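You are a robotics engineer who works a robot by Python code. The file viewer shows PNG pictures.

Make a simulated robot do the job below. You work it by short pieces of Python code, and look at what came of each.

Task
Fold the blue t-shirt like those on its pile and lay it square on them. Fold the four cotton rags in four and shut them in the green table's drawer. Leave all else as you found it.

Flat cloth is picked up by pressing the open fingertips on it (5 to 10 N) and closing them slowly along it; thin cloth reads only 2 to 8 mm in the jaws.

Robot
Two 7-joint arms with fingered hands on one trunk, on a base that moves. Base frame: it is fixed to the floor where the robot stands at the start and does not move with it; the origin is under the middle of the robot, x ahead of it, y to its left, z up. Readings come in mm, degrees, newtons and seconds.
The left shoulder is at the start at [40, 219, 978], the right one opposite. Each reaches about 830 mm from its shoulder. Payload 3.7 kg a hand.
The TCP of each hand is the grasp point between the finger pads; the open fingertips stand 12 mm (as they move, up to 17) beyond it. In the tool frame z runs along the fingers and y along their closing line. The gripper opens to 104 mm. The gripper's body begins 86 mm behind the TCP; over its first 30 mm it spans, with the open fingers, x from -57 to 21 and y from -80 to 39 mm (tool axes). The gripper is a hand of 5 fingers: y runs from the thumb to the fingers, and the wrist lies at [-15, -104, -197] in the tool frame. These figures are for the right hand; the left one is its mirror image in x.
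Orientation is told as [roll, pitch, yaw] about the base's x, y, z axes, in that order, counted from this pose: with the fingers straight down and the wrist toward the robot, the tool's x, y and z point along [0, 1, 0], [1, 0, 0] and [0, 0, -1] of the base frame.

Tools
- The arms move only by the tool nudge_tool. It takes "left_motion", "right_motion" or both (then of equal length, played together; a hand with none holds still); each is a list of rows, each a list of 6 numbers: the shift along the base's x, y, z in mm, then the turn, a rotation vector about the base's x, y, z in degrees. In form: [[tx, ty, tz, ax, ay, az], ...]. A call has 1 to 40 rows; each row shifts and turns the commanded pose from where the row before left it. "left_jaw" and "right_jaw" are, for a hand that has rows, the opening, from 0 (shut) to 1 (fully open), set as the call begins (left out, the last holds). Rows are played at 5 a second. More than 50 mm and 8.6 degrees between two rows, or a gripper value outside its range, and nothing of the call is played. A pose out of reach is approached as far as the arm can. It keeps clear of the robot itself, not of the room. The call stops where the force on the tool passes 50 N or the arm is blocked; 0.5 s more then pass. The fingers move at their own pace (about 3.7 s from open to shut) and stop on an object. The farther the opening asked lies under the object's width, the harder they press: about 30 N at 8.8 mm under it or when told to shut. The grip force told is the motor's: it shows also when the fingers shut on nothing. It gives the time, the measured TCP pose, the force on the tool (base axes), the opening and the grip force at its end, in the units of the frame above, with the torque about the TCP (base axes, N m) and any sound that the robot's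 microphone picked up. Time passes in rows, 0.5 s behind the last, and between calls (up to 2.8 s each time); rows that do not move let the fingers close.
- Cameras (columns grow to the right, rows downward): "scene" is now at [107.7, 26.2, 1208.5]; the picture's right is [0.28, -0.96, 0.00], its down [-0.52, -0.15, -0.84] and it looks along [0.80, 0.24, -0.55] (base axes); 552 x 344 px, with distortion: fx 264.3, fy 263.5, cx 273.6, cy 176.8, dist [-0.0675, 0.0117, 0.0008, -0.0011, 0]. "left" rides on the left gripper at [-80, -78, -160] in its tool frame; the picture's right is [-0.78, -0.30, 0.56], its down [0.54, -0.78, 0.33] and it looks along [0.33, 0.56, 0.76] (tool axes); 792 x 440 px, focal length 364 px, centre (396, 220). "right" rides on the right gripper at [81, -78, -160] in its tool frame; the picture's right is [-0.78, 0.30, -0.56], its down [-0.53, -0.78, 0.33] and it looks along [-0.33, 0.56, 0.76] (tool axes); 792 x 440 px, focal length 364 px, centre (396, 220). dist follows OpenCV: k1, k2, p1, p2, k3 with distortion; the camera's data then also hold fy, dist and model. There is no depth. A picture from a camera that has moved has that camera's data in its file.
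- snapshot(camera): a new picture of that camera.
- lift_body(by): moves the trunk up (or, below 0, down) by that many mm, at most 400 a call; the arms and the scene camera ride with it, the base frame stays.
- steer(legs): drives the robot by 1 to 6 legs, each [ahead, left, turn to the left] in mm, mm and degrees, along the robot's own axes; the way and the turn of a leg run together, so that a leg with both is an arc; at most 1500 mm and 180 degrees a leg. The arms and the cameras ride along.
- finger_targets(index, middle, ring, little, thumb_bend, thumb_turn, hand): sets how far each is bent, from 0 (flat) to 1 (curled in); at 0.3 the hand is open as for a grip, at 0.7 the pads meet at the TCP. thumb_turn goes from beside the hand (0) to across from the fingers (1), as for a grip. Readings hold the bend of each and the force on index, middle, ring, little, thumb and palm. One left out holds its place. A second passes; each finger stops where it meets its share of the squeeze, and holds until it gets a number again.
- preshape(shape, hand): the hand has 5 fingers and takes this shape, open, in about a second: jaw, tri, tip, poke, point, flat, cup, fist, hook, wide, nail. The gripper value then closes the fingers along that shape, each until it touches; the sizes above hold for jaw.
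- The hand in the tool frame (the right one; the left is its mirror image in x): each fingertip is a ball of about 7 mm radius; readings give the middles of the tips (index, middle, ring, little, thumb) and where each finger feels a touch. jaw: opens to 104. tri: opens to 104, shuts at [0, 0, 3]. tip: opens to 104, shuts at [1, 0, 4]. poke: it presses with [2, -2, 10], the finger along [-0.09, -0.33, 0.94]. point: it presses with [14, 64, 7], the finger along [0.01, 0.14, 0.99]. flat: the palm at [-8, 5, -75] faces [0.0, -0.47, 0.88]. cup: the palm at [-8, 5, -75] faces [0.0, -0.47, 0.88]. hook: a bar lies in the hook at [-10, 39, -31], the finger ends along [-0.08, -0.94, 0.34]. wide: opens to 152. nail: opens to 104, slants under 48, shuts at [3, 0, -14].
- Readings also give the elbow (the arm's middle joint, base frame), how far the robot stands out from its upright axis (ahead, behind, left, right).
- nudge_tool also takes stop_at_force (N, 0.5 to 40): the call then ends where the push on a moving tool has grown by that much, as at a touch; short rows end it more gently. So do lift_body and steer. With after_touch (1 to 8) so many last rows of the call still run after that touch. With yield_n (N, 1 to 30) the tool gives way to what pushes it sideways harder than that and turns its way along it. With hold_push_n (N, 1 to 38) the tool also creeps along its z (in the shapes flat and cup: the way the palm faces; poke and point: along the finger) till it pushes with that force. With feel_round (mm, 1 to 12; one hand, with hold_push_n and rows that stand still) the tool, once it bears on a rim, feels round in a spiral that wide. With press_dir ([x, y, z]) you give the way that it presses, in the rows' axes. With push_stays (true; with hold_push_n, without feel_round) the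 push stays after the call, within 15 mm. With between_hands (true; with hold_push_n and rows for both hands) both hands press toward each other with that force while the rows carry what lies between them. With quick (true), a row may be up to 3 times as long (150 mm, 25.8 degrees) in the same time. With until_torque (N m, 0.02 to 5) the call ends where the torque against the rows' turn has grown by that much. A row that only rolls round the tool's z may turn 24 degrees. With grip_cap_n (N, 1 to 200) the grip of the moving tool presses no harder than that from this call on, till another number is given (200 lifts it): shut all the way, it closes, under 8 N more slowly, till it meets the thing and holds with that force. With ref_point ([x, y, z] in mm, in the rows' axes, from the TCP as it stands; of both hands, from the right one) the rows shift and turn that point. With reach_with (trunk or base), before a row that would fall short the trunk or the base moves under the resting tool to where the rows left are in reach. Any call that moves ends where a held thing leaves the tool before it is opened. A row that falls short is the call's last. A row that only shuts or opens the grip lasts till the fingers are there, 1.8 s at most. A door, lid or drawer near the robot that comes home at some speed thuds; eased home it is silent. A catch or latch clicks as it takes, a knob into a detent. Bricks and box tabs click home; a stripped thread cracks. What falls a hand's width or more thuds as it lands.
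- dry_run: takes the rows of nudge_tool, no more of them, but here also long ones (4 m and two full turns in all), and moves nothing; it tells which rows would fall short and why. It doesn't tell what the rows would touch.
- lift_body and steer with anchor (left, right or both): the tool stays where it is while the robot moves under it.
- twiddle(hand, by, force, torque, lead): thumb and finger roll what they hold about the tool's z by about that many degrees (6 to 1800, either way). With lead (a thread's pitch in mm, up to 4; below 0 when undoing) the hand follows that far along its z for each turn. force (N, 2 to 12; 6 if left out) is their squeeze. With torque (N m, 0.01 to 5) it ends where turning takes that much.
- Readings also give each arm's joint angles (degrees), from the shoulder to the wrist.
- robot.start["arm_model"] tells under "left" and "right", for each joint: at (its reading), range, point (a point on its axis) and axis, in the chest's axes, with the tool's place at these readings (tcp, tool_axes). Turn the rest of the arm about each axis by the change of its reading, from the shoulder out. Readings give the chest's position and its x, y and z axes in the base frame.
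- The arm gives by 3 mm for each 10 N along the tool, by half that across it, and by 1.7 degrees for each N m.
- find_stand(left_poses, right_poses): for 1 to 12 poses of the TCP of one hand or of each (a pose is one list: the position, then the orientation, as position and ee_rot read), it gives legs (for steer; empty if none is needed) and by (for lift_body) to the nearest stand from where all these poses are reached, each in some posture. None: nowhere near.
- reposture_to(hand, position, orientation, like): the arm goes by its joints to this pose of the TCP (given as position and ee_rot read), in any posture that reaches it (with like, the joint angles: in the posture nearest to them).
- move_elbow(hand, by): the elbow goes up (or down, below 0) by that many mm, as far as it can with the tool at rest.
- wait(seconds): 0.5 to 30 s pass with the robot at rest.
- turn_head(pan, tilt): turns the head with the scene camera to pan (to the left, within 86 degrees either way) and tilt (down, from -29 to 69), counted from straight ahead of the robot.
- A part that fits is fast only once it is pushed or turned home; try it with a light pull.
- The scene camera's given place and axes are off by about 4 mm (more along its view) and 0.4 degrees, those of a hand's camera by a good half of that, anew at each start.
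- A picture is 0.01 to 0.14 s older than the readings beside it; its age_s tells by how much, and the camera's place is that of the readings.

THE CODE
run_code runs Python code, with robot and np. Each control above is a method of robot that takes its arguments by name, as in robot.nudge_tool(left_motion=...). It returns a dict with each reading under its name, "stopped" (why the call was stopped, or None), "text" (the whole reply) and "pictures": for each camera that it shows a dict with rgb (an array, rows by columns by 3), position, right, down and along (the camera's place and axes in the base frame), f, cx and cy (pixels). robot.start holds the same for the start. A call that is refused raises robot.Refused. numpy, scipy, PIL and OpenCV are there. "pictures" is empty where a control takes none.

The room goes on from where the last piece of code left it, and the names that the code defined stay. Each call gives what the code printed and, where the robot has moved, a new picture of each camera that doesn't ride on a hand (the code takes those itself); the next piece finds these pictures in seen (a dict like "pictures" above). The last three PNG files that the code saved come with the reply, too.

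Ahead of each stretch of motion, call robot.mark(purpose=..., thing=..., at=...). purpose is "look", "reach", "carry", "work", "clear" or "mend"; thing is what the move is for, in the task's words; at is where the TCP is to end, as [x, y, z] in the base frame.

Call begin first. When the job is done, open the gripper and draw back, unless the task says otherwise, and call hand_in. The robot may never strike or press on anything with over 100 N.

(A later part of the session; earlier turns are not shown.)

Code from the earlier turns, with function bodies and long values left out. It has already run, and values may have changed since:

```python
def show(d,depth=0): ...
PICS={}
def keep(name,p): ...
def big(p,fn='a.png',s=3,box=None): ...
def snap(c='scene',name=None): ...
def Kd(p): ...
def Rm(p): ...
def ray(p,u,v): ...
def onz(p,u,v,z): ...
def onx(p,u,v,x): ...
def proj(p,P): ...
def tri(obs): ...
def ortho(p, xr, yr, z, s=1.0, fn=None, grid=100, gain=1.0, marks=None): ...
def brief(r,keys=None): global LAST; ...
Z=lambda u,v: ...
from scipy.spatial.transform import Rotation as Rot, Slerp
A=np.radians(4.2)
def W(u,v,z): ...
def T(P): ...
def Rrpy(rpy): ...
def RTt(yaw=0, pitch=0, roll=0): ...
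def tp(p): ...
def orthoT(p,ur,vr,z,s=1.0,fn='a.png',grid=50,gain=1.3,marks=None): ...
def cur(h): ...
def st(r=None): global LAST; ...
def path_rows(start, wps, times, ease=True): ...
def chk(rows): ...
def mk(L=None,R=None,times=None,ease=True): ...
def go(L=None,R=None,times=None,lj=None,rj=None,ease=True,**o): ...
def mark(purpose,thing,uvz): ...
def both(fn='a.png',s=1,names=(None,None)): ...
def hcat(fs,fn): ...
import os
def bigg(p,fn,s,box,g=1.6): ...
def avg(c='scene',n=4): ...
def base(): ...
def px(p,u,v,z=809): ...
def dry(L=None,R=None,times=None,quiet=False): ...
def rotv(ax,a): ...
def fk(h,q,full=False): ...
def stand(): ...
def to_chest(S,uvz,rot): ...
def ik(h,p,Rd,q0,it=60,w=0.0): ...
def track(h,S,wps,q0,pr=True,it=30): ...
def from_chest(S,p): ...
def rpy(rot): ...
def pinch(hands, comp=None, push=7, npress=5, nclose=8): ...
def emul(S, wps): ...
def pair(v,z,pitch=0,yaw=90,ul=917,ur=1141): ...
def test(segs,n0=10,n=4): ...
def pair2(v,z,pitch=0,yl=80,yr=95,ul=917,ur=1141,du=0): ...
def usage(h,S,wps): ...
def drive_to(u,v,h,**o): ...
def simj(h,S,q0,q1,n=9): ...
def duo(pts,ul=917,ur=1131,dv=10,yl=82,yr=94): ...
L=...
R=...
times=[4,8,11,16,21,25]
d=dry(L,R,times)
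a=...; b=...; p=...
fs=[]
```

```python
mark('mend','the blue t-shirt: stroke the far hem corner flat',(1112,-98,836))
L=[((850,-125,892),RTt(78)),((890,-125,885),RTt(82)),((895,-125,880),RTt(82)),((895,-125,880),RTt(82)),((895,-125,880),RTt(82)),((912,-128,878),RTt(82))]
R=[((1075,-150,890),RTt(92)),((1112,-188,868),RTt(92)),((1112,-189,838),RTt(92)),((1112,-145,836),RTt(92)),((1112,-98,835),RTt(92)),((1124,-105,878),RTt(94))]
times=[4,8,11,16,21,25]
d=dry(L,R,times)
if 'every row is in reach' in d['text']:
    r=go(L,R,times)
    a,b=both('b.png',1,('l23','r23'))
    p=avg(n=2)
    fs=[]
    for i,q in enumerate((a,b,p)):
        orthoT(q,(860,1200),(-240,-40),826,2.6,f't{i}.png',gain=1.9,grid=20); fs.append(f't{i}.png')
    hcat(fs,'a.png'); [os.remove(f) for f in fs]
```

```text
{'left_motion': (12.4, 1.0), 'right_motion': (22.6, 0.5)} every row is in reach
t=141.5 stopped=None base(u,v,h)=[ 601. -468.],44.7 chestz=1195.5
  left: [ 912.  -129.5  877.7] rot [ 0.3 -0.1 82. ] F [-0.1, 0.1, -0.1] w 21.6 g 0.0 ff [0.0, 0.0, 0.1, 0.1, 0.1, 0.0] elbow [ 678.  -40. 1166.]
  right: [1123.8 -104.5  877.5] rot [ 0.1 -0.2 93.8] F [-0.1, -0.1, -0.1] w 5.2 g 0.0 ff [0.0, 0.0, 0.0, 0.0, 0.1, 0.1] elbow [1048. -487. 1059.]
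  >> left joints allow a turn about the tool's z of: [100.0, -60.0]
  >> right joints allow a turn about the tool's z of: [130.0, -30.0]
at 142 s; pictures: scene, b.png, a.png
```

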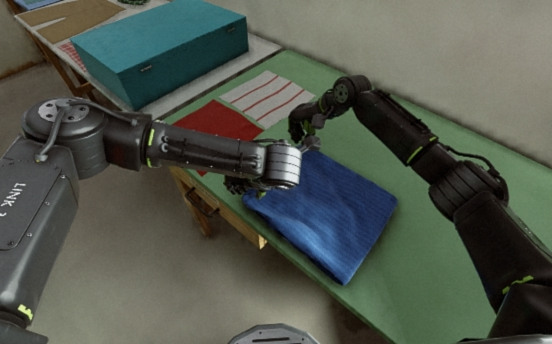

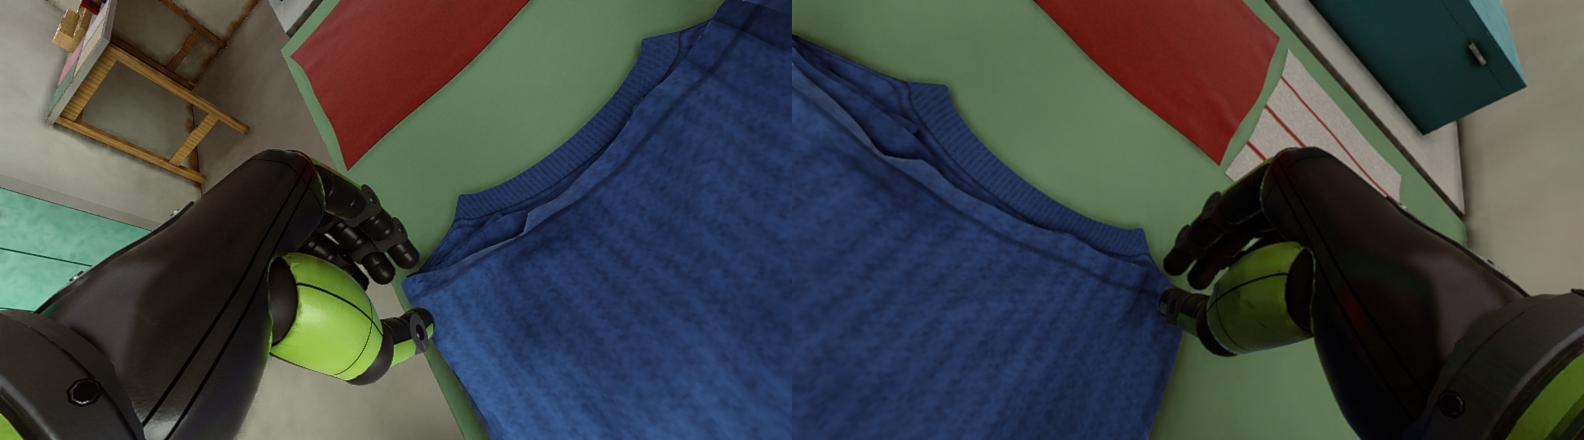

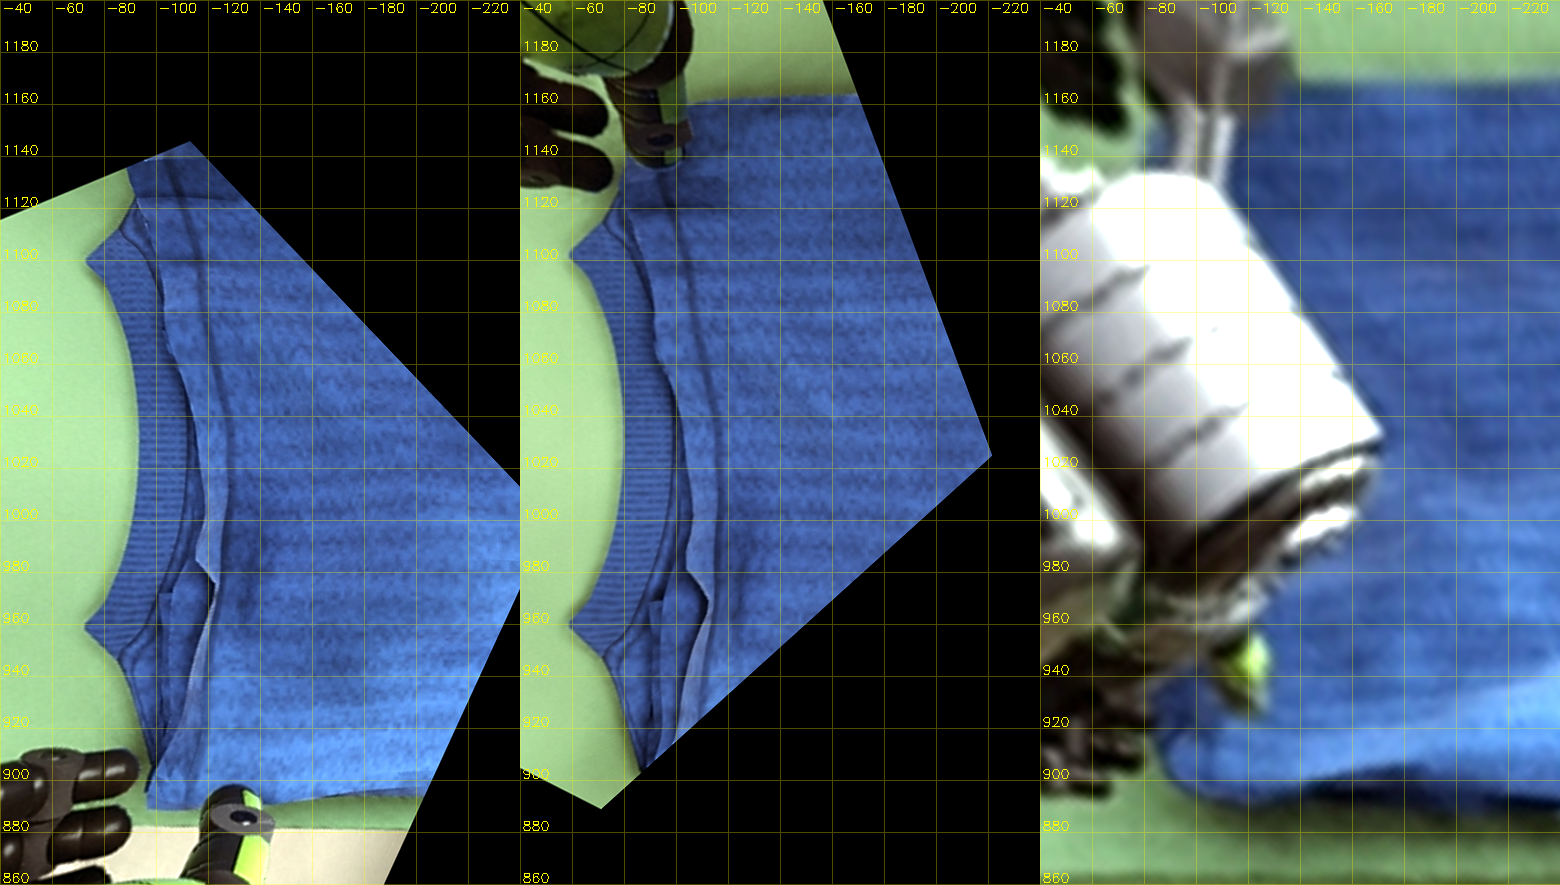

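```python
HS=100; DL,DR=-10,6; DV=7
def pp(u,v,z,psi,pitch=0,hs=None):
    hs=hs or HS
    Rz=Rot.from_euler('z',psi,degrees=True); Ry=Rot.from_euler('y',pitch,degrees=True); RA=Rot.from_euler('z',A)
    l=np.array([u,v,z])+Rz.apply([-DV,hs,0]); r_=np.array([u,v,z])+Rz.apply([DV,-hs,0])
    return (tuple(l),RA*Rz*Ry*Rot.from_euler('z',DL,degrees=True)),(tuple(r_),RA*Rz*Ry*Rot.from_euler('z',DR,degrees=True))
SB=stand(); print(SB)
seg1=[pp(1022,-124,818,90),pp(1022,-170,930,90,-10),pp(1022,-235,1040,90,-22),pp(1020,-250,1140,88,-32),pp(985,-190,1150,45,-35)]
# where the pair is after the drive
SC=(625,-700,-42,SB[3])
mid=emul(SC,[((0,0,0),RTt())])
def ride(S0,S1,u,v):
    d=Rot.from_euler('z',S1[2]-S0[2],degrees=True).apply([u-S0[0],v-S0[1],0]); return d[0]+S1[0],d[1]+S1[1]
uu,vv=ride(SB,SC,985,-190); print(uu,vv)
seg2=[pp(1060,-1060,1145,-75,-35),pp(1072,-1140,1125,-90,-35),pp(1072,-1100,1075,-90,-33),pp(1072,-1010,1010,-90,-30),pp(1072,-890,880,-90,-25)]
L=[q[0] for q in seg1]+emul(SC,[q[0] for q in seg2]); R=[q[1] for q in seg1]+emul(SC,[q[1] for q in seg2])
d=dry(L,R,[3,6,9,12,18,24,28,31,35,40])
_=track('left',SB,L,LAST['left_joint angles']); _=track('right',SB,R,LAST['right_joint angles'])
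```

```text
(np.float64(603.9235666923271), np.float64(-465.58060053401965), 44.699999999999996, np.float64(1195.4999999999998))
922.0599314412968 -1064.5810095785027
{'left_motion': (49.6, 7.2), 'right_motion': (49.1, 7.2)} left hand would fall short: row 11, 12 (row 11: the arm would meet the robot's body; short by 32.0 mm and 3.0 degrees; another posture of the arm reaches the last pose; with reach_with the robot looks for a place from which the rows are in reach)
right hand would fall short: row 39, 40 (row 39: joint 2, 6 at its end (1 is at the shoulder); short by 21.0 mm and 0.0 degrees; no clear posture reaches the last pose from here; it does with the base 71.0 mm ahead and 71.0 to the left and the trunk moved by -300.0; it does with the tool turned by [27.0, 4.0, 13.0] degrees about the base axes; with reach_with the robot looks for a place from which the rows are in reach)
l [ 922. -131.  818.] [  70.    9. -101.   92.   38.  -98.  124.] err 0 0 elbow [ 335.  249. -111.]
l [ 922. -177.  930.] [  97.   -5. -113.  100.   65. -103.  141.] err 0 0 elbow [352. 174.  33.]
l [ 922. -242. 1040.] [ 121.  -20. -111.   98.   87. -106.  144.] err 9 1 elbow [292.  93. 145.]
l [ 920. -254. 1140.] [ 137.  -20. -107.   97.   93. -111.  135.] err 19 3 elbow [240.  92. 212.]
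l [ 909. -124. 1150.] [ 116.   26. -101.  133.   38.  -91.  100.] err 0 0 elbow [303. 342. 128.]
l [ 961.   44. 1145.] [ 109.   49. -107.   98.   76.  -16.   21.] err 0 0 elbow [252. 445.  68.]
l [1068.   56. 1125.] [ 79.  23. -58.  58. 102. -44. -43.] err 0 0 elbow [333. 329. -46.]
l [1028.   58. 1075.] [ 68.  28. -48.  68.  94. -47. -41.] err 0 0 elbow [310. 354. -96.]
l [ 938.   63. 1010.] [ 52.  39. -40.  83.  93. -49. -42.] err 0 0 elbow [ 249.  410. -143.]
l [818.  70. 880.] [ 25.  47. -25.  88.  98. -50. -60.] err 0 0 elbow [ 151.  445. -192.]
r [1122. -117.  818.] [ 55.  22. -55.  59.  71. -55. -30.] err 0 0 elbow [ 292. -325. -161.]
r [1122. -163.  930.] [ 54.  39. -49.  85.  75. -57. -21.] err 0 0 elbow [ 254. -407. -140.]
r [1122. -228. 1040.] [ 50.  55. -37. 103.  87. -55. -20.] err 0 0 elbow [ 197. -471. -113.]
r [1120. -246. 1140.] [ 51.  59. -27. 108.  92. -54. -16.] err 0 0 elbow [ 183. -487.  -93.]
r [1061. -256. 1150.] [ 69.  53. -52. 141.  29. -89.  62.] err 0 0 elbow [ 232. -465.  -59.]
r [1016. -149. 1145.] [ 115.   11. -105.  109.   49. -112.  114.] err 1 0 elbow [ 326. -261.  130.]
r [1070. -145. 1125.] [ 120.    4. -120.   94.   62. -106.  122.] err 0 0 elbow [ 318. -224.  153.]
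r [1030. -143. 1075.] [ 117.   -2. -122.   96.   66. -106.  130.] err 0 0 elbow [ 326. -192.  135.]
r [ 940. -137. 1010.] [ 111.  -14. -122.   93.   72. -109.  142.] err 0 0 elbow [ 326. -124.   99.]
r [ 821. -130.  880.] [  84.  -20. -121.   78.   62. -112.  149.] err 60 7 elbow [328. -95. -42.]
at 142 s; pictures: scene
```

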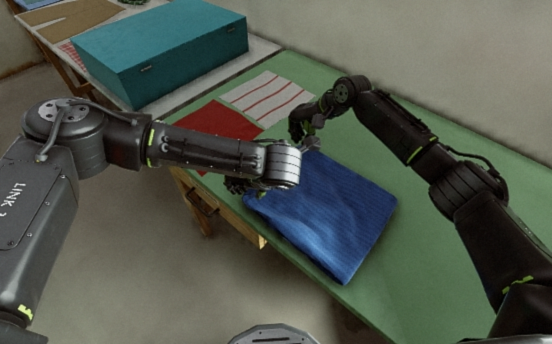

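```python
def trial(SC,pe):
    seg1=[pp(1022,-124,818,90),pp(1022,-150,930,90,-8),pp(1022,-175,1040,90,-16),pp(1020,-175,1135,86,-24),pp(985,-150,1150,45,-30)]
    seg2=[pp(1030,-1080,1145,-70,-30),pp(1072,-1140,1120,-90,-30),pp(1072,-1100,1070,-90,-26),pp(1072,-1010,1000,-90,-20),pp(1072,-890,875,-90,pe)]
    L=[q[0] for q in seg1]+emul(SC,[q[0] for q in seg2]); R=[q[1] for q in seg1]+emul(SC,[q[1] for q in seg2])
    print(SC,pe,np.round(ride(SB,SC,985,-150)))
    d=dry(L,R,[3,6,9,12,18,24,28,31,35,40])
trial((630,-640,-44,SB[3]),-10)
trial((630,-670,-44,SB[3]),-5)
```

```text
(630, -640, -44, np.float64(1195.4999999999998)) -10 [  954. -1014.]
{'left_motion': (46.9, 6.9), 'right_motion': (46.7, 6.9)} every row is in reach
(630, -670, -44, np.float64(1195.4999999999998)) -5 [  954. -1044.]
{'left_motion': (46.9, 6.9), 'right_motion': (46.7, 6.9)} every row is in reach
at 142 s; pictures: scene
```

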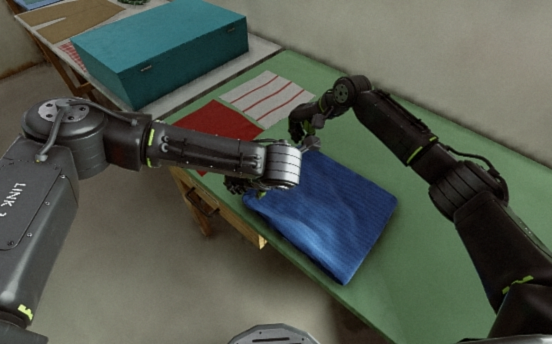

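```python
mark('reach','the folded blue t-shirt: shoulder corners',(922,-131,820))
pl,pr=pp(1022,-124,862,90); pl2,pr2=pp(1022,-124,836,90)
r=go([pl,pl2],[pr,pr2],[5,8],lj=0.31,rj=0.31)
mark('work','the folded blue t-shirt: pinch all layers',(922,-143,820))
r=pinch(['left','right'],{'left':-13,'right':-13},push=8,npress=7)
mark('carry','the folded blue t-shirt',(1072,-890,875))
pl,pr=pp(1022,-146,890,90,-5)
r=go([pl],[pr],[6])
a,b=both('a.png',1,('l24','r24'))
p=avg(n=2); bigg(p,'b.png',6,(190,100,420,300))
```

```text
t=143.5 stopped=None base(u,v,h)=[ 601. -468.],44.7 chestz=1195.2
  left: [ 922.1 -130.6  836.1] rot [-0.3  0.3 80. ] F [0.0, -0.2, -0.1] w 32.8 g 0.0 ff [0.0, 0.1, 0.1, 0.0, 0.1, 0.1] elbow [ 683.  -48. 1144.]
  right: [1122.7 -117.3  835.8] rot [ 0.   0.1 96. ] F [-0.1, 0.0, 0.0] w 31.2 g 0.0 ff [0.1, 0.1, 0.0, 0.0, 0.1, 0.0] elbow [1042. -496. 1041.]
  >> left joints allow a turn about the tool's z of: [100.0, -70.0]
  >> right joints allow a turn about the tool's z of: [130.0, -30.0]
t=145.4 stopped=None base(u,v,h)=[ 601. -468.],44.7 chestz=1195.4
  left: [ 922.1 -131.   821.9] rot [-0.3  0.2 80. ] F [-1.2, 0.6, 5.7] w 33.6 g 0.0 ff [0.0, 0.0, 0.0, 0.0, 0.0, 0.0] elbow [ 684.  -51. 1134.]
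  right: [1122.4 -117.   824.4] rot [-0.2 -0.1 95.9] F [0.3, -1.2, 7.3] w 32.8 g 0.0 ff [0.0, 0.0, 0.0, 0.1, 0.0, 0.1] elbow [1038. -493. 1037.]
  >> left joints allow a turn about the tool's z of: [100.0, -80.0]
  >> right joints allow a turn about the tool's z of: [130.0, -30.0]
t=147.6 stopped=None base(u,v,h)=[ 601. -468.],44.7 chestz=1195.3
  left: [ 920.4 -142.8  822.3] rot [-0.4  0.  80. ] F [-0.2, 0.2, 8.4] w 0.0 g 30.2 ff [0.0, 0.1, 0.1, 0.0, 0.1, 0.0] elbow [ 688.  -56. 1131.]
  right: [1123.  -129.4  825.4] rot [-0.3 -0.3 96. ] F [-0.7, 0.9, 7.4] w 0.0 g 30.5 ff [0.0, 0.1, 0.0, 0.1, 0.0, 0.1] elbow [1042. -507. 1034.]
  >> left joints allow a turn about the tool's z of: [360.0, -70.0]
  >> right joints allow a turn about the tool's z of: [130.0, -30.0]
t=149.5 stopped=None base(u,v,h)=[ 601. -468.],44.7 chestz=1194.2
  left: [ 922.  -154.1  885.8] rot [ 0.9 -4.7 79.9] F [0.5, -0.1, 0.1] w 0.0 g 30.4 ff [0.1, 0.1, 0.0, 0.0, 0.1, 0.0] elbow [ 702.  -62. 1166.]
  right: [1123.  -141.1  883.9] rot [-0.5 -4.4 96.1] F [-0.4, 0.0, -0.3] w 0.0 g 29.5 ff [0.0, 0.0, 0.0, 0.0, 0.0, 0.0] elbow [1057. -538. 1044.]
  >> left joints allow a turn about the tool's z of: [100.0, -60.0]
  >> right joints allow a turn about the tool's z of: [150.0, -50.0]
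at 150 s; pictures: scene, a.png, b.png
```

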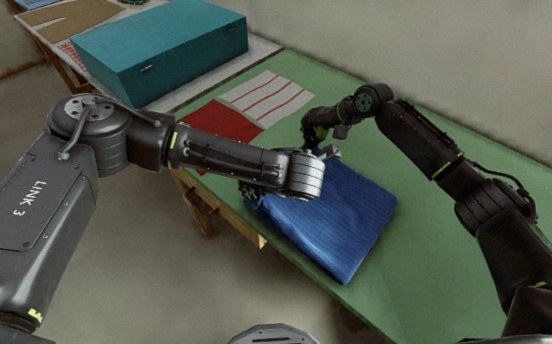

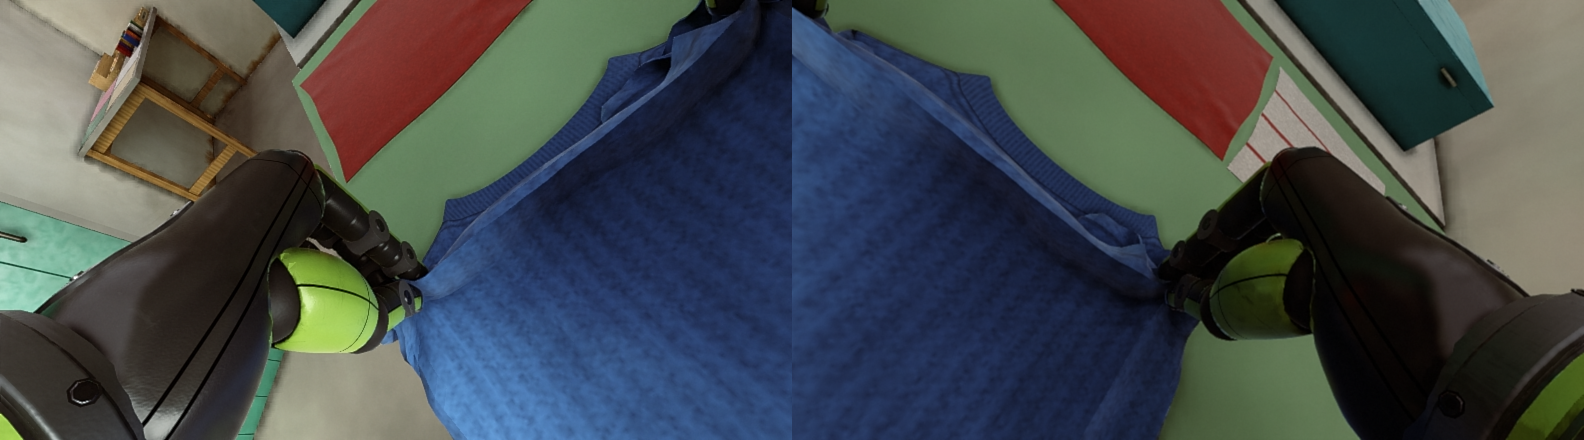

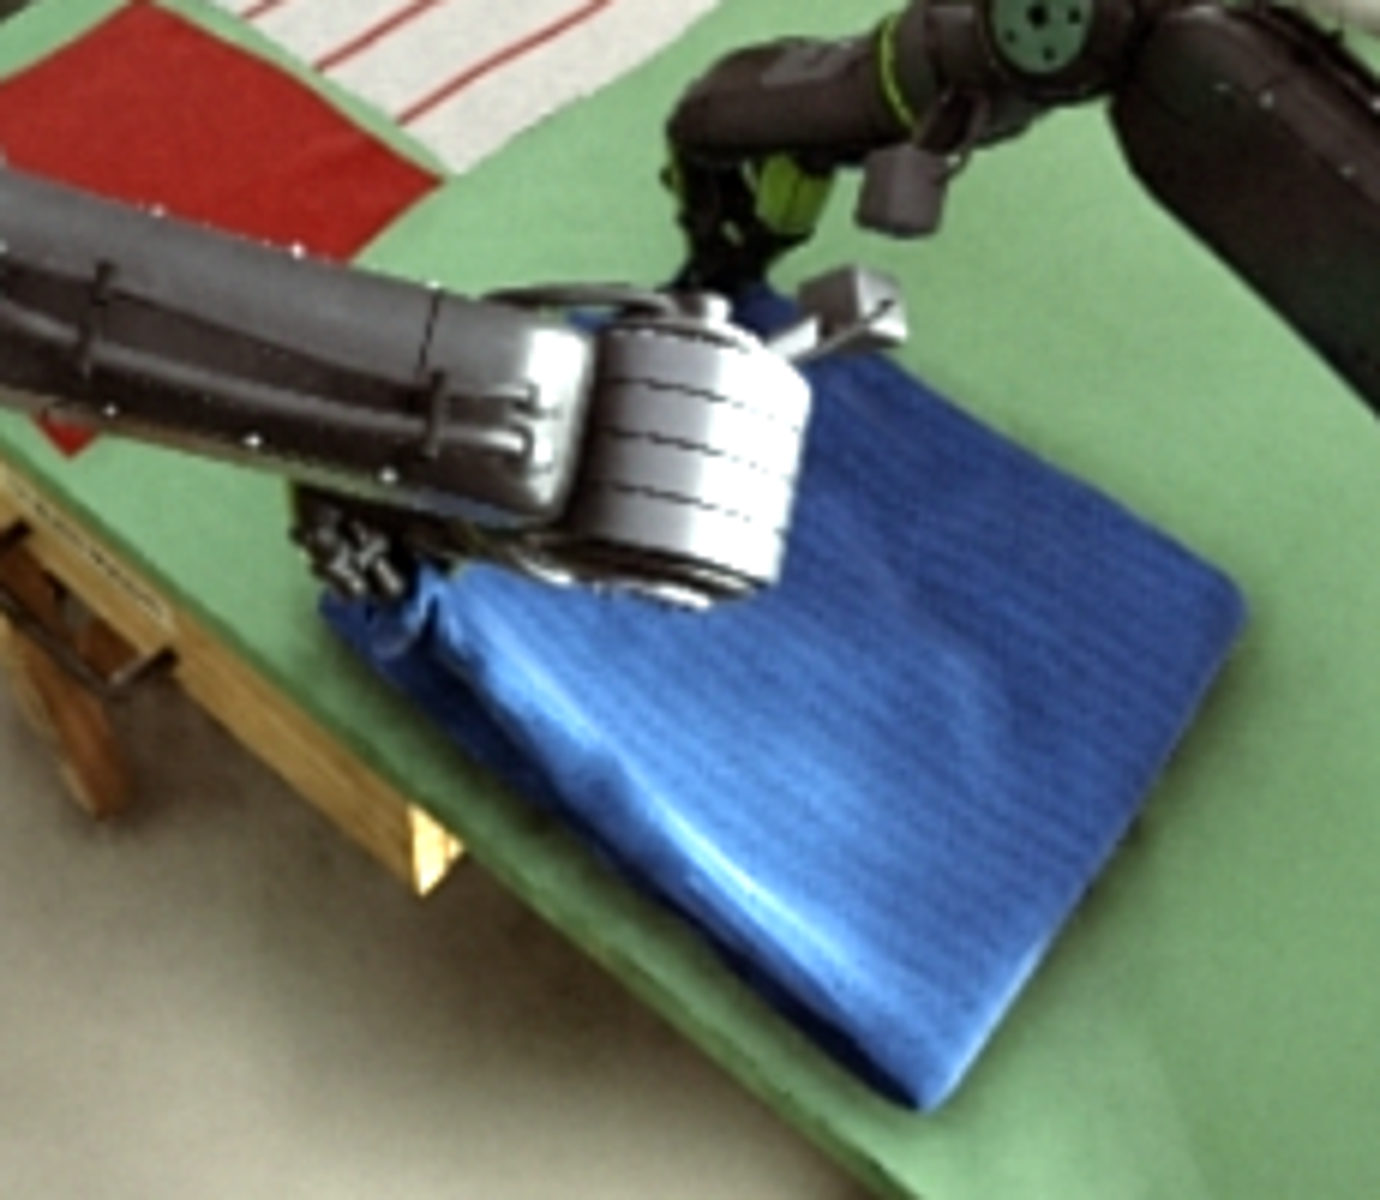

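```python
a0,b0=PICS['l23'],PICS['r23']
print('before',px(a0,459,194),px(a0,642,39),px(b0,947-792,85),px(b0,1143-792,228))
print('now',px(a,446,200),px(a,609,57),px(b,989-792,76),px(b,1154-792,214))
bigg(a,'a.png',3,(330,0,792,380),1.8)
```

```text
before [957.5 -59.9 809. ] [1109.4  -60.9  809. ] [953.1 -47.3 809. ] [1107.1  -47.5  809. ]
now [958.2 -64.7 809. ] [1111.6  -68.4  809. ] [954.3 -49.8 809. ] [1108.9  -53.6  809. ]
at 150 s; pictures: a.png
```

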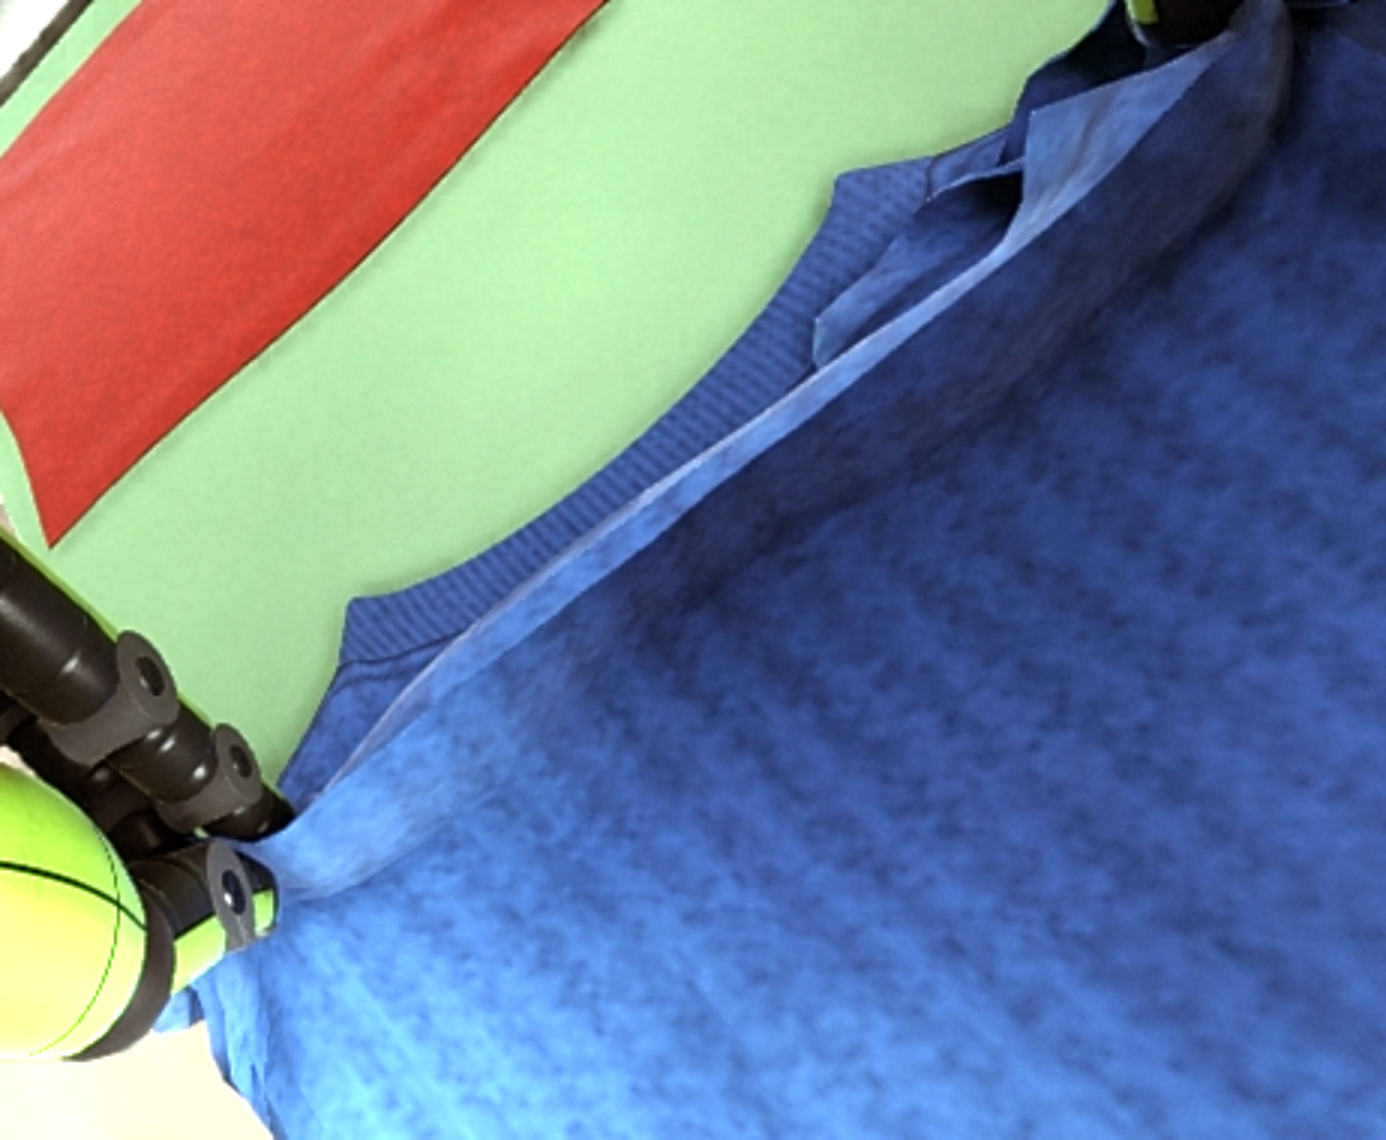

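```python
mark('mend','the folded blue t-shirt: lay the hem back and grip anew',(921,-140,830))
r=go([((921,-150,850),RTt(80,-2)),((920.5,-157,830),RTt(80,0))],[((1123,-139,852),RTt(96,-2)),((1123,-147,832),RTt(96,0))],[3,6])
r=go([((923,-140,829),RTt(80,1)),((924,-128,856),RTt(80,3))],[((1121,-130,831),RTt(96,1)),((1121,-115,858),RTt(96,3))],[7,11],lj=0.38,rj=0.38,ease=False)
a,b=both('b.png',1,('l25','r25'))
p=avg(n=2)
def trip(ur,vr,z,s=2.6,grid=20,cams=None,gain=1.9):
    fs=[]
    for i,q in enumerate(cams):
        orthoT(q,ur,vr,z,s,f't{i}.png',gain=gain,grid=grid); fs.append(f't{i}.png')
    hcat(fs,'a.png'); [os.remove(f) for f in fs]
trip((860,1200),(-240,-40),814,cams=(a,b,p))
```

```text
t=151.5 stopped=None base(u,v,h)=[ 601. -468.],44.7 chestz=1194.2
  left: [ 920.1 -157.1  830.8] rot [ 0.3 -0.2 80. ] F [0.1, 0.7, 2.3] w 0.0 g 29.6 ff [0.0, 0.0, 0.0, 0.1, 0.0, 0.0] elbow [ 694.  -61. 1131.]
  right: [1123.  -146.9  833.5] rot [-0.1 -0.3 96. ] F [-0.6, 0.2, 1.4] w 0.0 g 30.1 ff [0.0, 0.0, 0.1, 0.0, 0.0, 0.1] elbow [1046. -527. 1031.]
  >> left joints allow a turn about the tool's z of: [100.0, -70.0]
  >> right joints allow a turn about the tool's z of: [150.0, -40.0]
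t=154.2 stopped=None base(u,v,h)=[ 601. -468.],44.7 chestz=1195.5
  left: [ 923.6 -127.9  854.9] rot [-0.2  3.1 79.9] F [0.2, -0.3, -0.5] w 39.6 g 0.1 ff [0.0, 0.0, 0.1, 0.0, 0.0, 0.0] elbow [ 676.  -41. 1151.]
  right: [1120.6 -113.9  857.5] rot [ 0.   3.1 95.8] F [-0.1, 0.1, -0.1] w 36.8 g 0.1 ff [0.0, 0.1, 0.0, 0.1, 0.0, 0.0] elbow [1043. -484. 1052.]
  >> left joints allow a turn about the tool's z of: [90.0, -80.0]
  >> right joints allow a turn about the tool's z of: [130.0, -30.0]
at 154 s; pictures: scene, b.png, a.png
```

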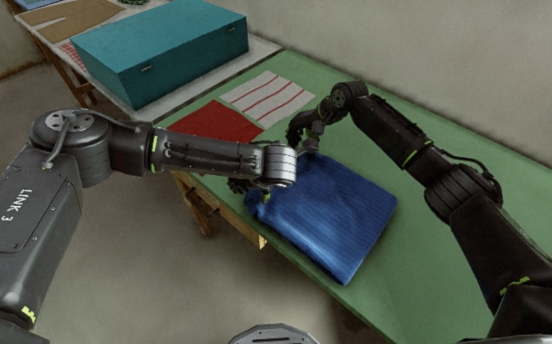

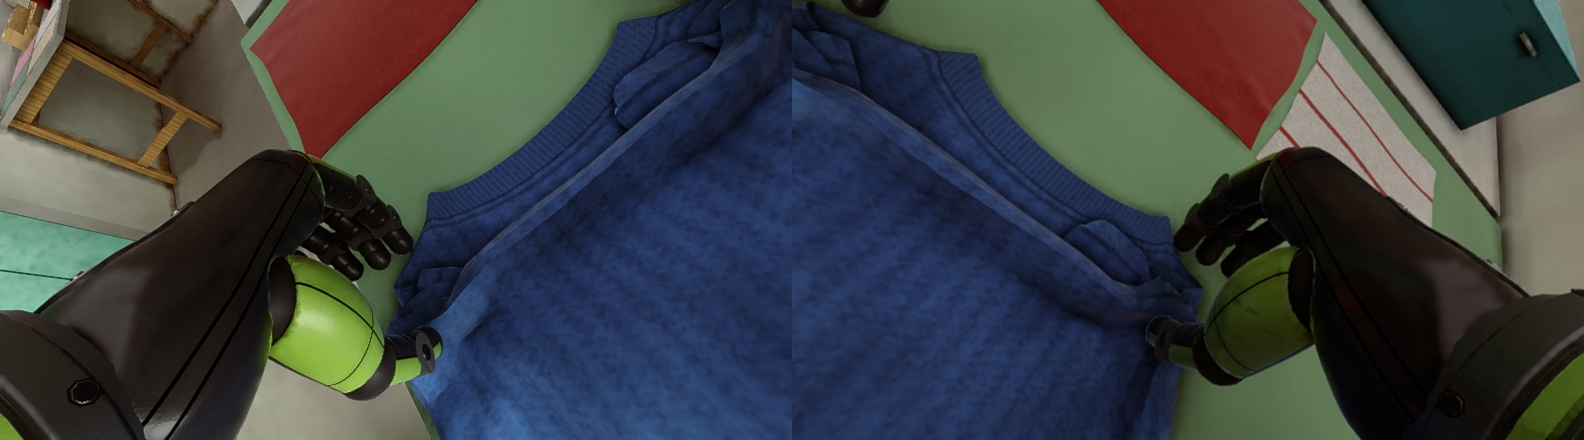

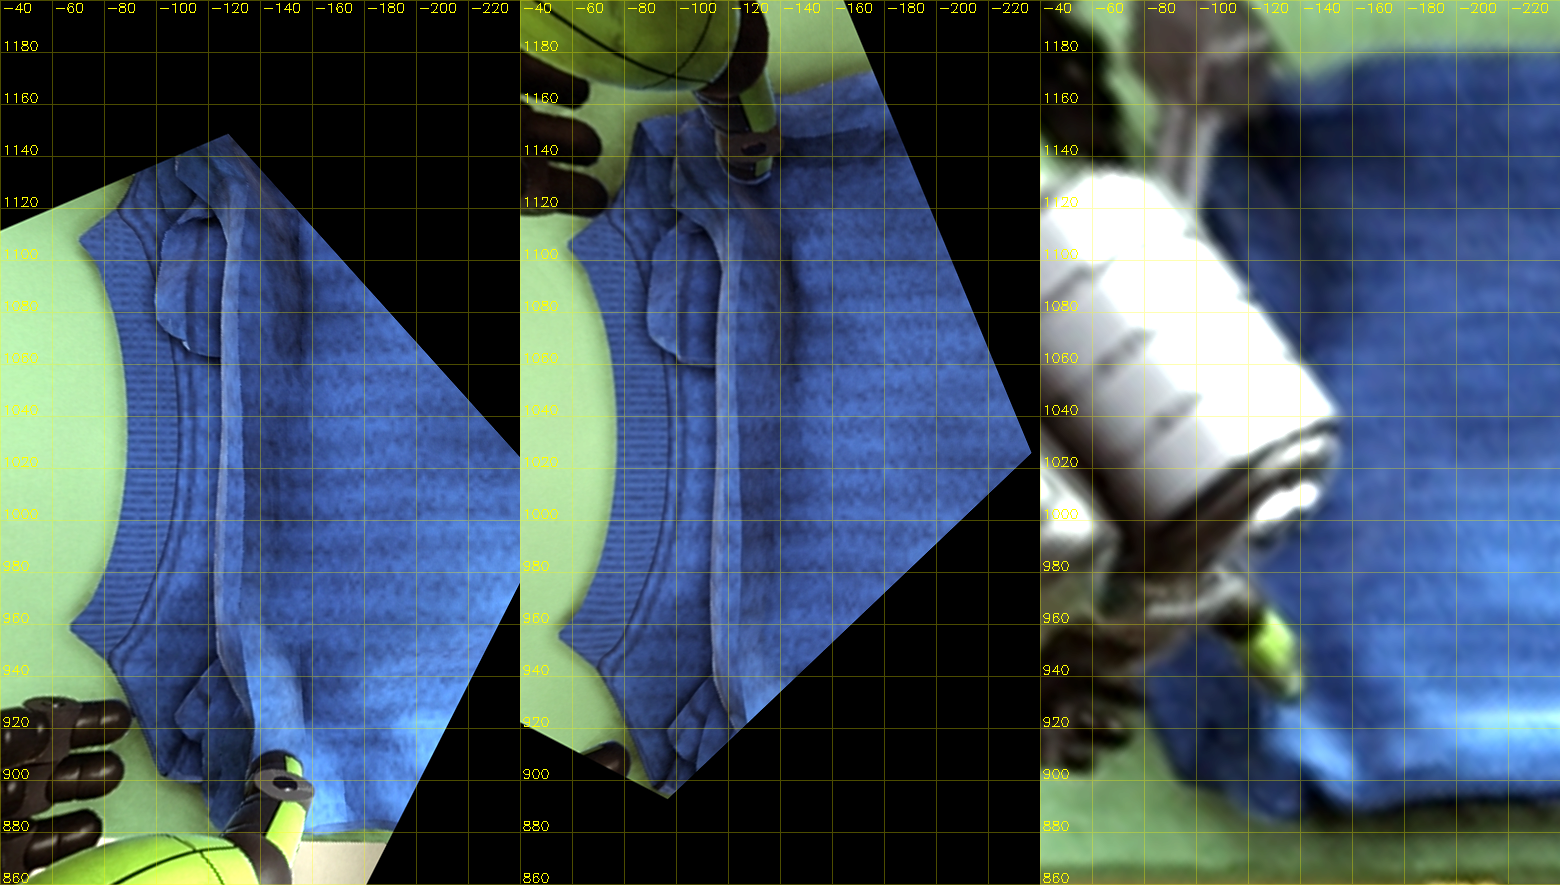

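```python
r=go([((925.5,-127,832),RTt(80,3))],[((1122,-113.5,834),RTt(96,3))],[3])
mark('work','the folded blue t-shirt: pinch all layers',(922,-144,820))
r=pinch(['left','right'],{'left':-16,'right':-16},push=9,npress=7,nclose=9)
a,b=both('b.png',1,('l26','r26'))
mark('carry','the folded blue t-shirt',(1072,-890,875))
pl,pr=pp(1023,-146,880,90,-4)
r=go([pl],[pr],[6])
a,b=both('a.png',1,('l27','r27'))
p=avg(n=2); bigg(p,'c.png',5,(190,100,420,300))
```

```text
t=155.3 stopped=None base(u,v,h)=[ 601. -468.],44.7 chestz=1195.0
  left: [ 925.7 -126.1  832.3] rot [-0.1  3.  80. ] F [0.1, -0.1, -0.2] w 39.6 g 0.0 ff [0.0, 0.1, 0.0, 0.1, 0.1, 0.1] elbow [ 679.  -45. 1140.]
  right: [1122.2 -114.3  833.7] rot [-0.   3.  95.8] F [0.0, -0.1, 0.1] w 39.2 g 0.1 ff [0.1, 0.0, 0.0, 0.1, 0.1, 0.0] elbow [1038. -481. 1044.]
  >> left joints allow a turn about the tool's z of: [90.0, -80.0]
  >> right joints allow a turn about the tool's z of: [120.0, -30.0]
t=157.0 stopped=None base(u,v,h)=[ 601. -468.],44.7 chestz=1195.1
  left: [ 925.9 -127.3  819.5] rot [-0.3  3.3 80. ] F [-0.1, -0.2, 8.7] w 38.4 g 0.0 ff [0.1, 0.1, 0.0, 0.1, 0.0, 0.0] elbow [ 678.  -48. 1131.]
  right: [1122.1 -114.   821. ] rot [ 0.   3.1 96.2] F [0.2, 0.0, 8.6] w 39.2 g 0.1 ff [0.0, 0.0, 0.0, 0.0, 0.0, 0.1] elbow [1033. -477. 1040.]
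  >> left joints allow a turn about the tool's z of: [100.0, -90.0]
  >> right joints allow a turn about the tool's z of: [120.0, -30.0]
t=159.4 stopped=None base(u,v,h)=[ 601. -468.],44.7 chestz=1195.1
  left: [ 924.  -142.7  820.2] rot [-0.3  3.  80. ] F [0.4, 1.4, 8.2] w 0.0 g 30.1 ff [0.1, 0.0, 0.1, 0.0, 0.0, 0.0] elbow [ 684.  -52. 1128.]
  right: [1123.6 -128.9  821.8] rot [ 0.   2.8 96.3] F [0.0, 1.4, 8.2] w 0.0 g 29.9 ff [0.0, 0.1, 0.1, 0.1, 0.0, 0.0] elbow [1037. -494. 1036.]
  >> left joints allow a turn about the tool's z of: [100.0, -80.0]
  >> right joints allow a turn about the tool's z of: [130.0, -30.0]
t=161.3 stopped=None base(u,v,h)=[ 601. -468.],44.7 chestz=1196.3
  left: [ 921.7 -153.8  876.3] rot [ 1.3 -3.8 80.2] F [0.2, 0.0, 0.1] w 0.0 g 29.8 ff [0.1, 0.0, 0.0, 0.1, 0.1, 0.0] elbow [ 700.  -62. 1158.]
  right: [1123.5 -141.6  875.2] rot [-0.5 -3.6 95.8] F [-0.6, 0.3, -0.7] w 0.0 g 29.6 ff [0.0, 0.0, 0.0, 0.0, 0.0, 0.0] elbow [1052. -534. 1039.]
  >> left joints allow a turn about the tool's z of: [100.0, -60.0]
  >> right joints allow a turn about the tool's z of: [150.0, -50.0]
at 162 s; pictures: scene, b.png, a.png, c.png
```

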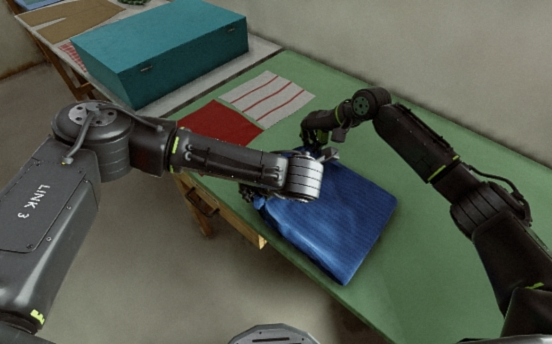

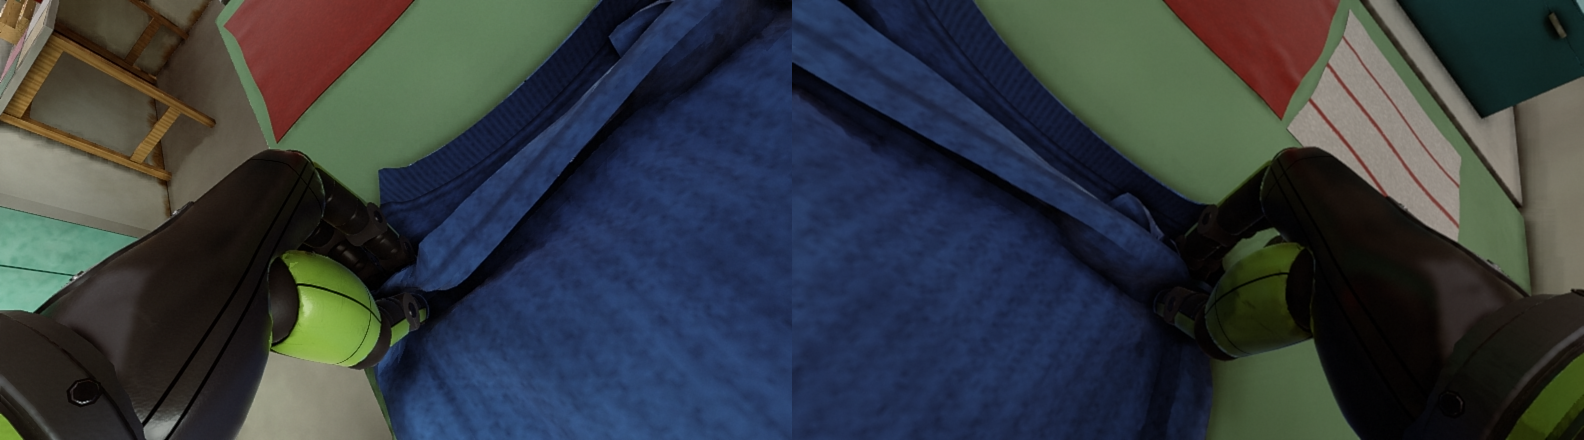

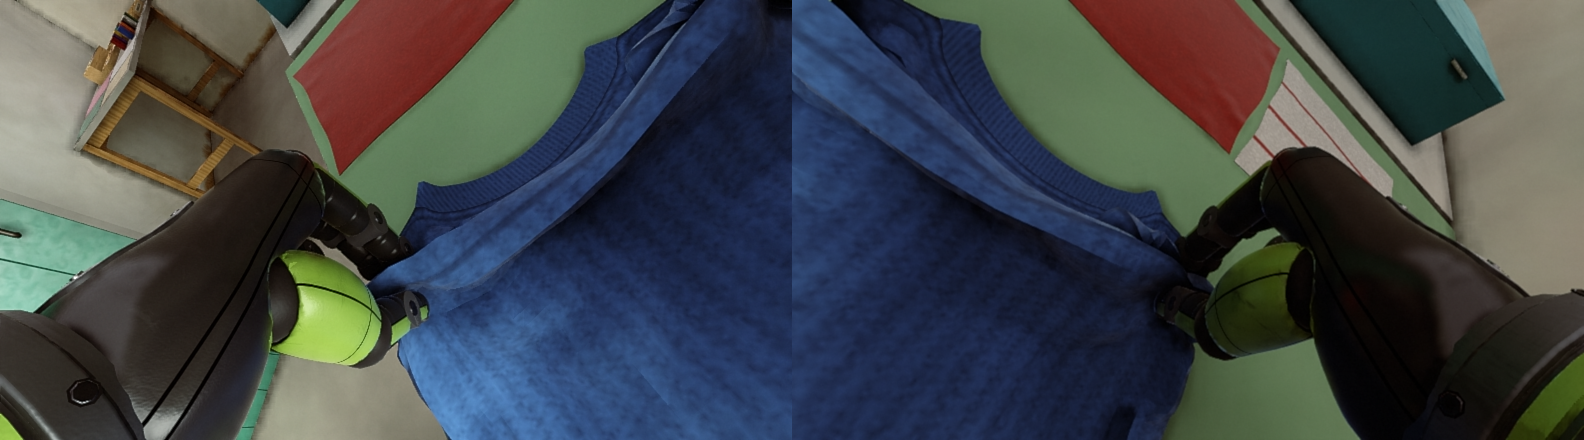

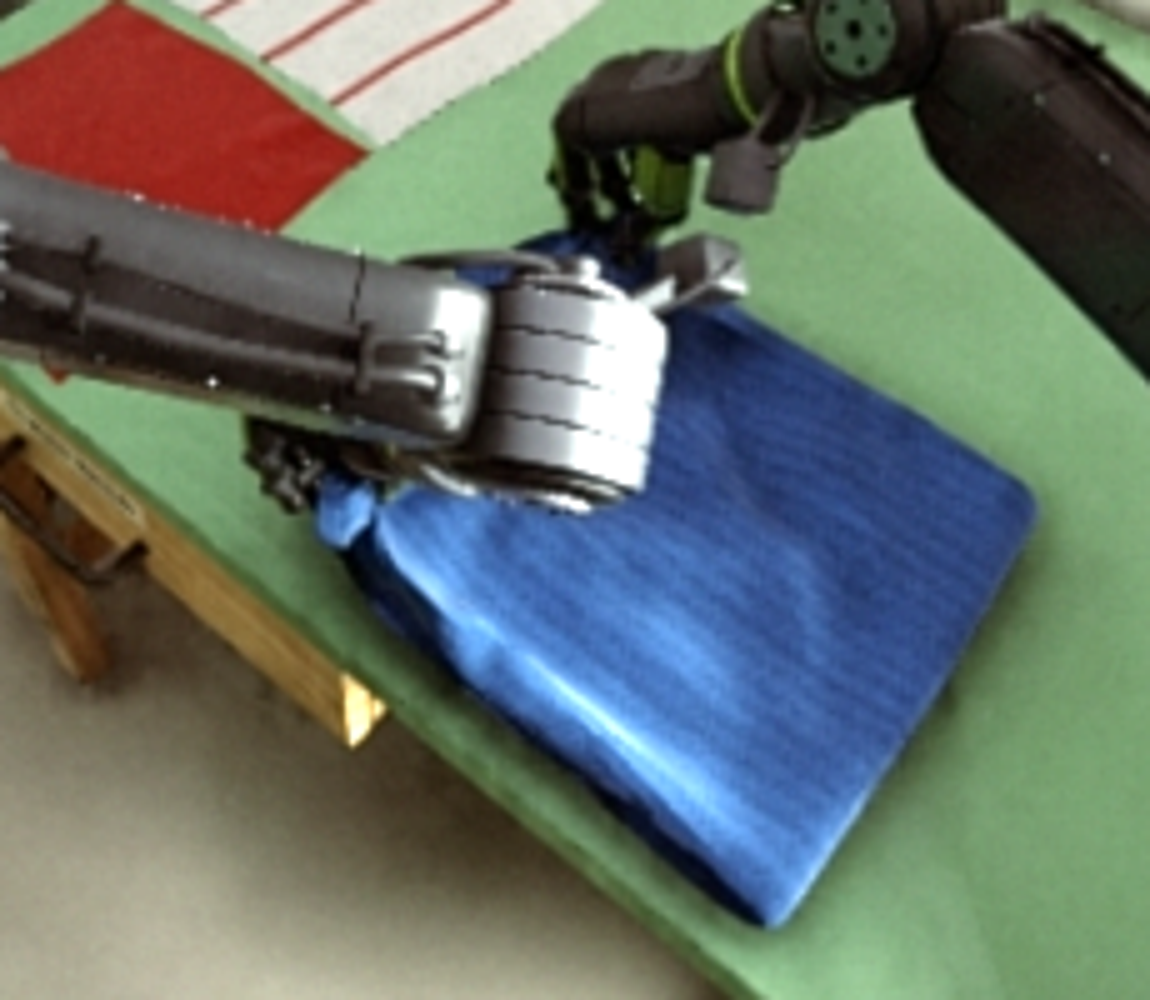

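```python
def triT(obs):
    X,e=tri(obs); return T(X).round(),e
h1=triT([(a,420,181),(b,980-792,25)]); h2=triT([(a,584,48),(b,1154-792,191)]); print(h1,h2)
print(triT([(PICS['l24'],446,200),(PICS['r24'],989-792,76)]))
if min(h1[0][2],h2[0][2])>828:
    seg=[pp(1022,-152,940,90,-9),pp(1022,-172,1040,90,-16),pp(1020,-175,1138,87,-24),pp(1002,-163,1150,66,-27),pp(985,-150,1150,45,-30)]
    L=[q[0] for q in seg];R=[q[1] for q in seg]; times=[4,9,15,20,25]
    d=dry(L,R,times)
    if 'every row is in reach' in d['text']:
        r=go(L,R,times)
        a,b=both('a.png',1,('l28','r28'))
        p=avg(n=2); bigg(p,'c.png',3,(0,0,552,344))
```

```text
(array([959., -83., 860.]), [array([-5.4, -5.2]), array([-5.3,  7.6])]) (array([1093.,  -69.,  829.]), [array([-5.5, -5.1]), array([-4. ,  5.5])])
(array([958., -61., 814.]), [array([-4.9, -5. ]), array([-5.2,  6.6])])
{'left_motion': (21.7, 4.2), 'right_motion': (21.6, 4.2)} every row is in reach
t=168.1 stopped=None base(u,v,h)=[ 601. -468.],44.7 chestz=1196.0
  left: [ 909.5  -83.8 1149.5] rot [  5.2 -29.8  33.8] F [-0.1, -0.4, -0.9] w 0.0 g 30.0 ff [0.0, 0.1, 0.0, 0.0, 0.0, 0.1] elbow [ 534.  -21. 1367.]
  right: [1060.9 -215.3 1149.9] rot [ -3.5 -30.   52. ] F [-1.0, -0.4, -1.4] w 0.0 g 30.6 ff [0.1, 0.0, 0.1, 0.0, 0.0, 0.0] elbow [1085. -564. 1102.]
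  >> left joints allow a turn about the tool's z of: [50.0, -90.0]
  >> right joints allow a turn about the tool's z of: [30.0, -230.0]
at 169 s; pictures: scene, a.png, c.png
```

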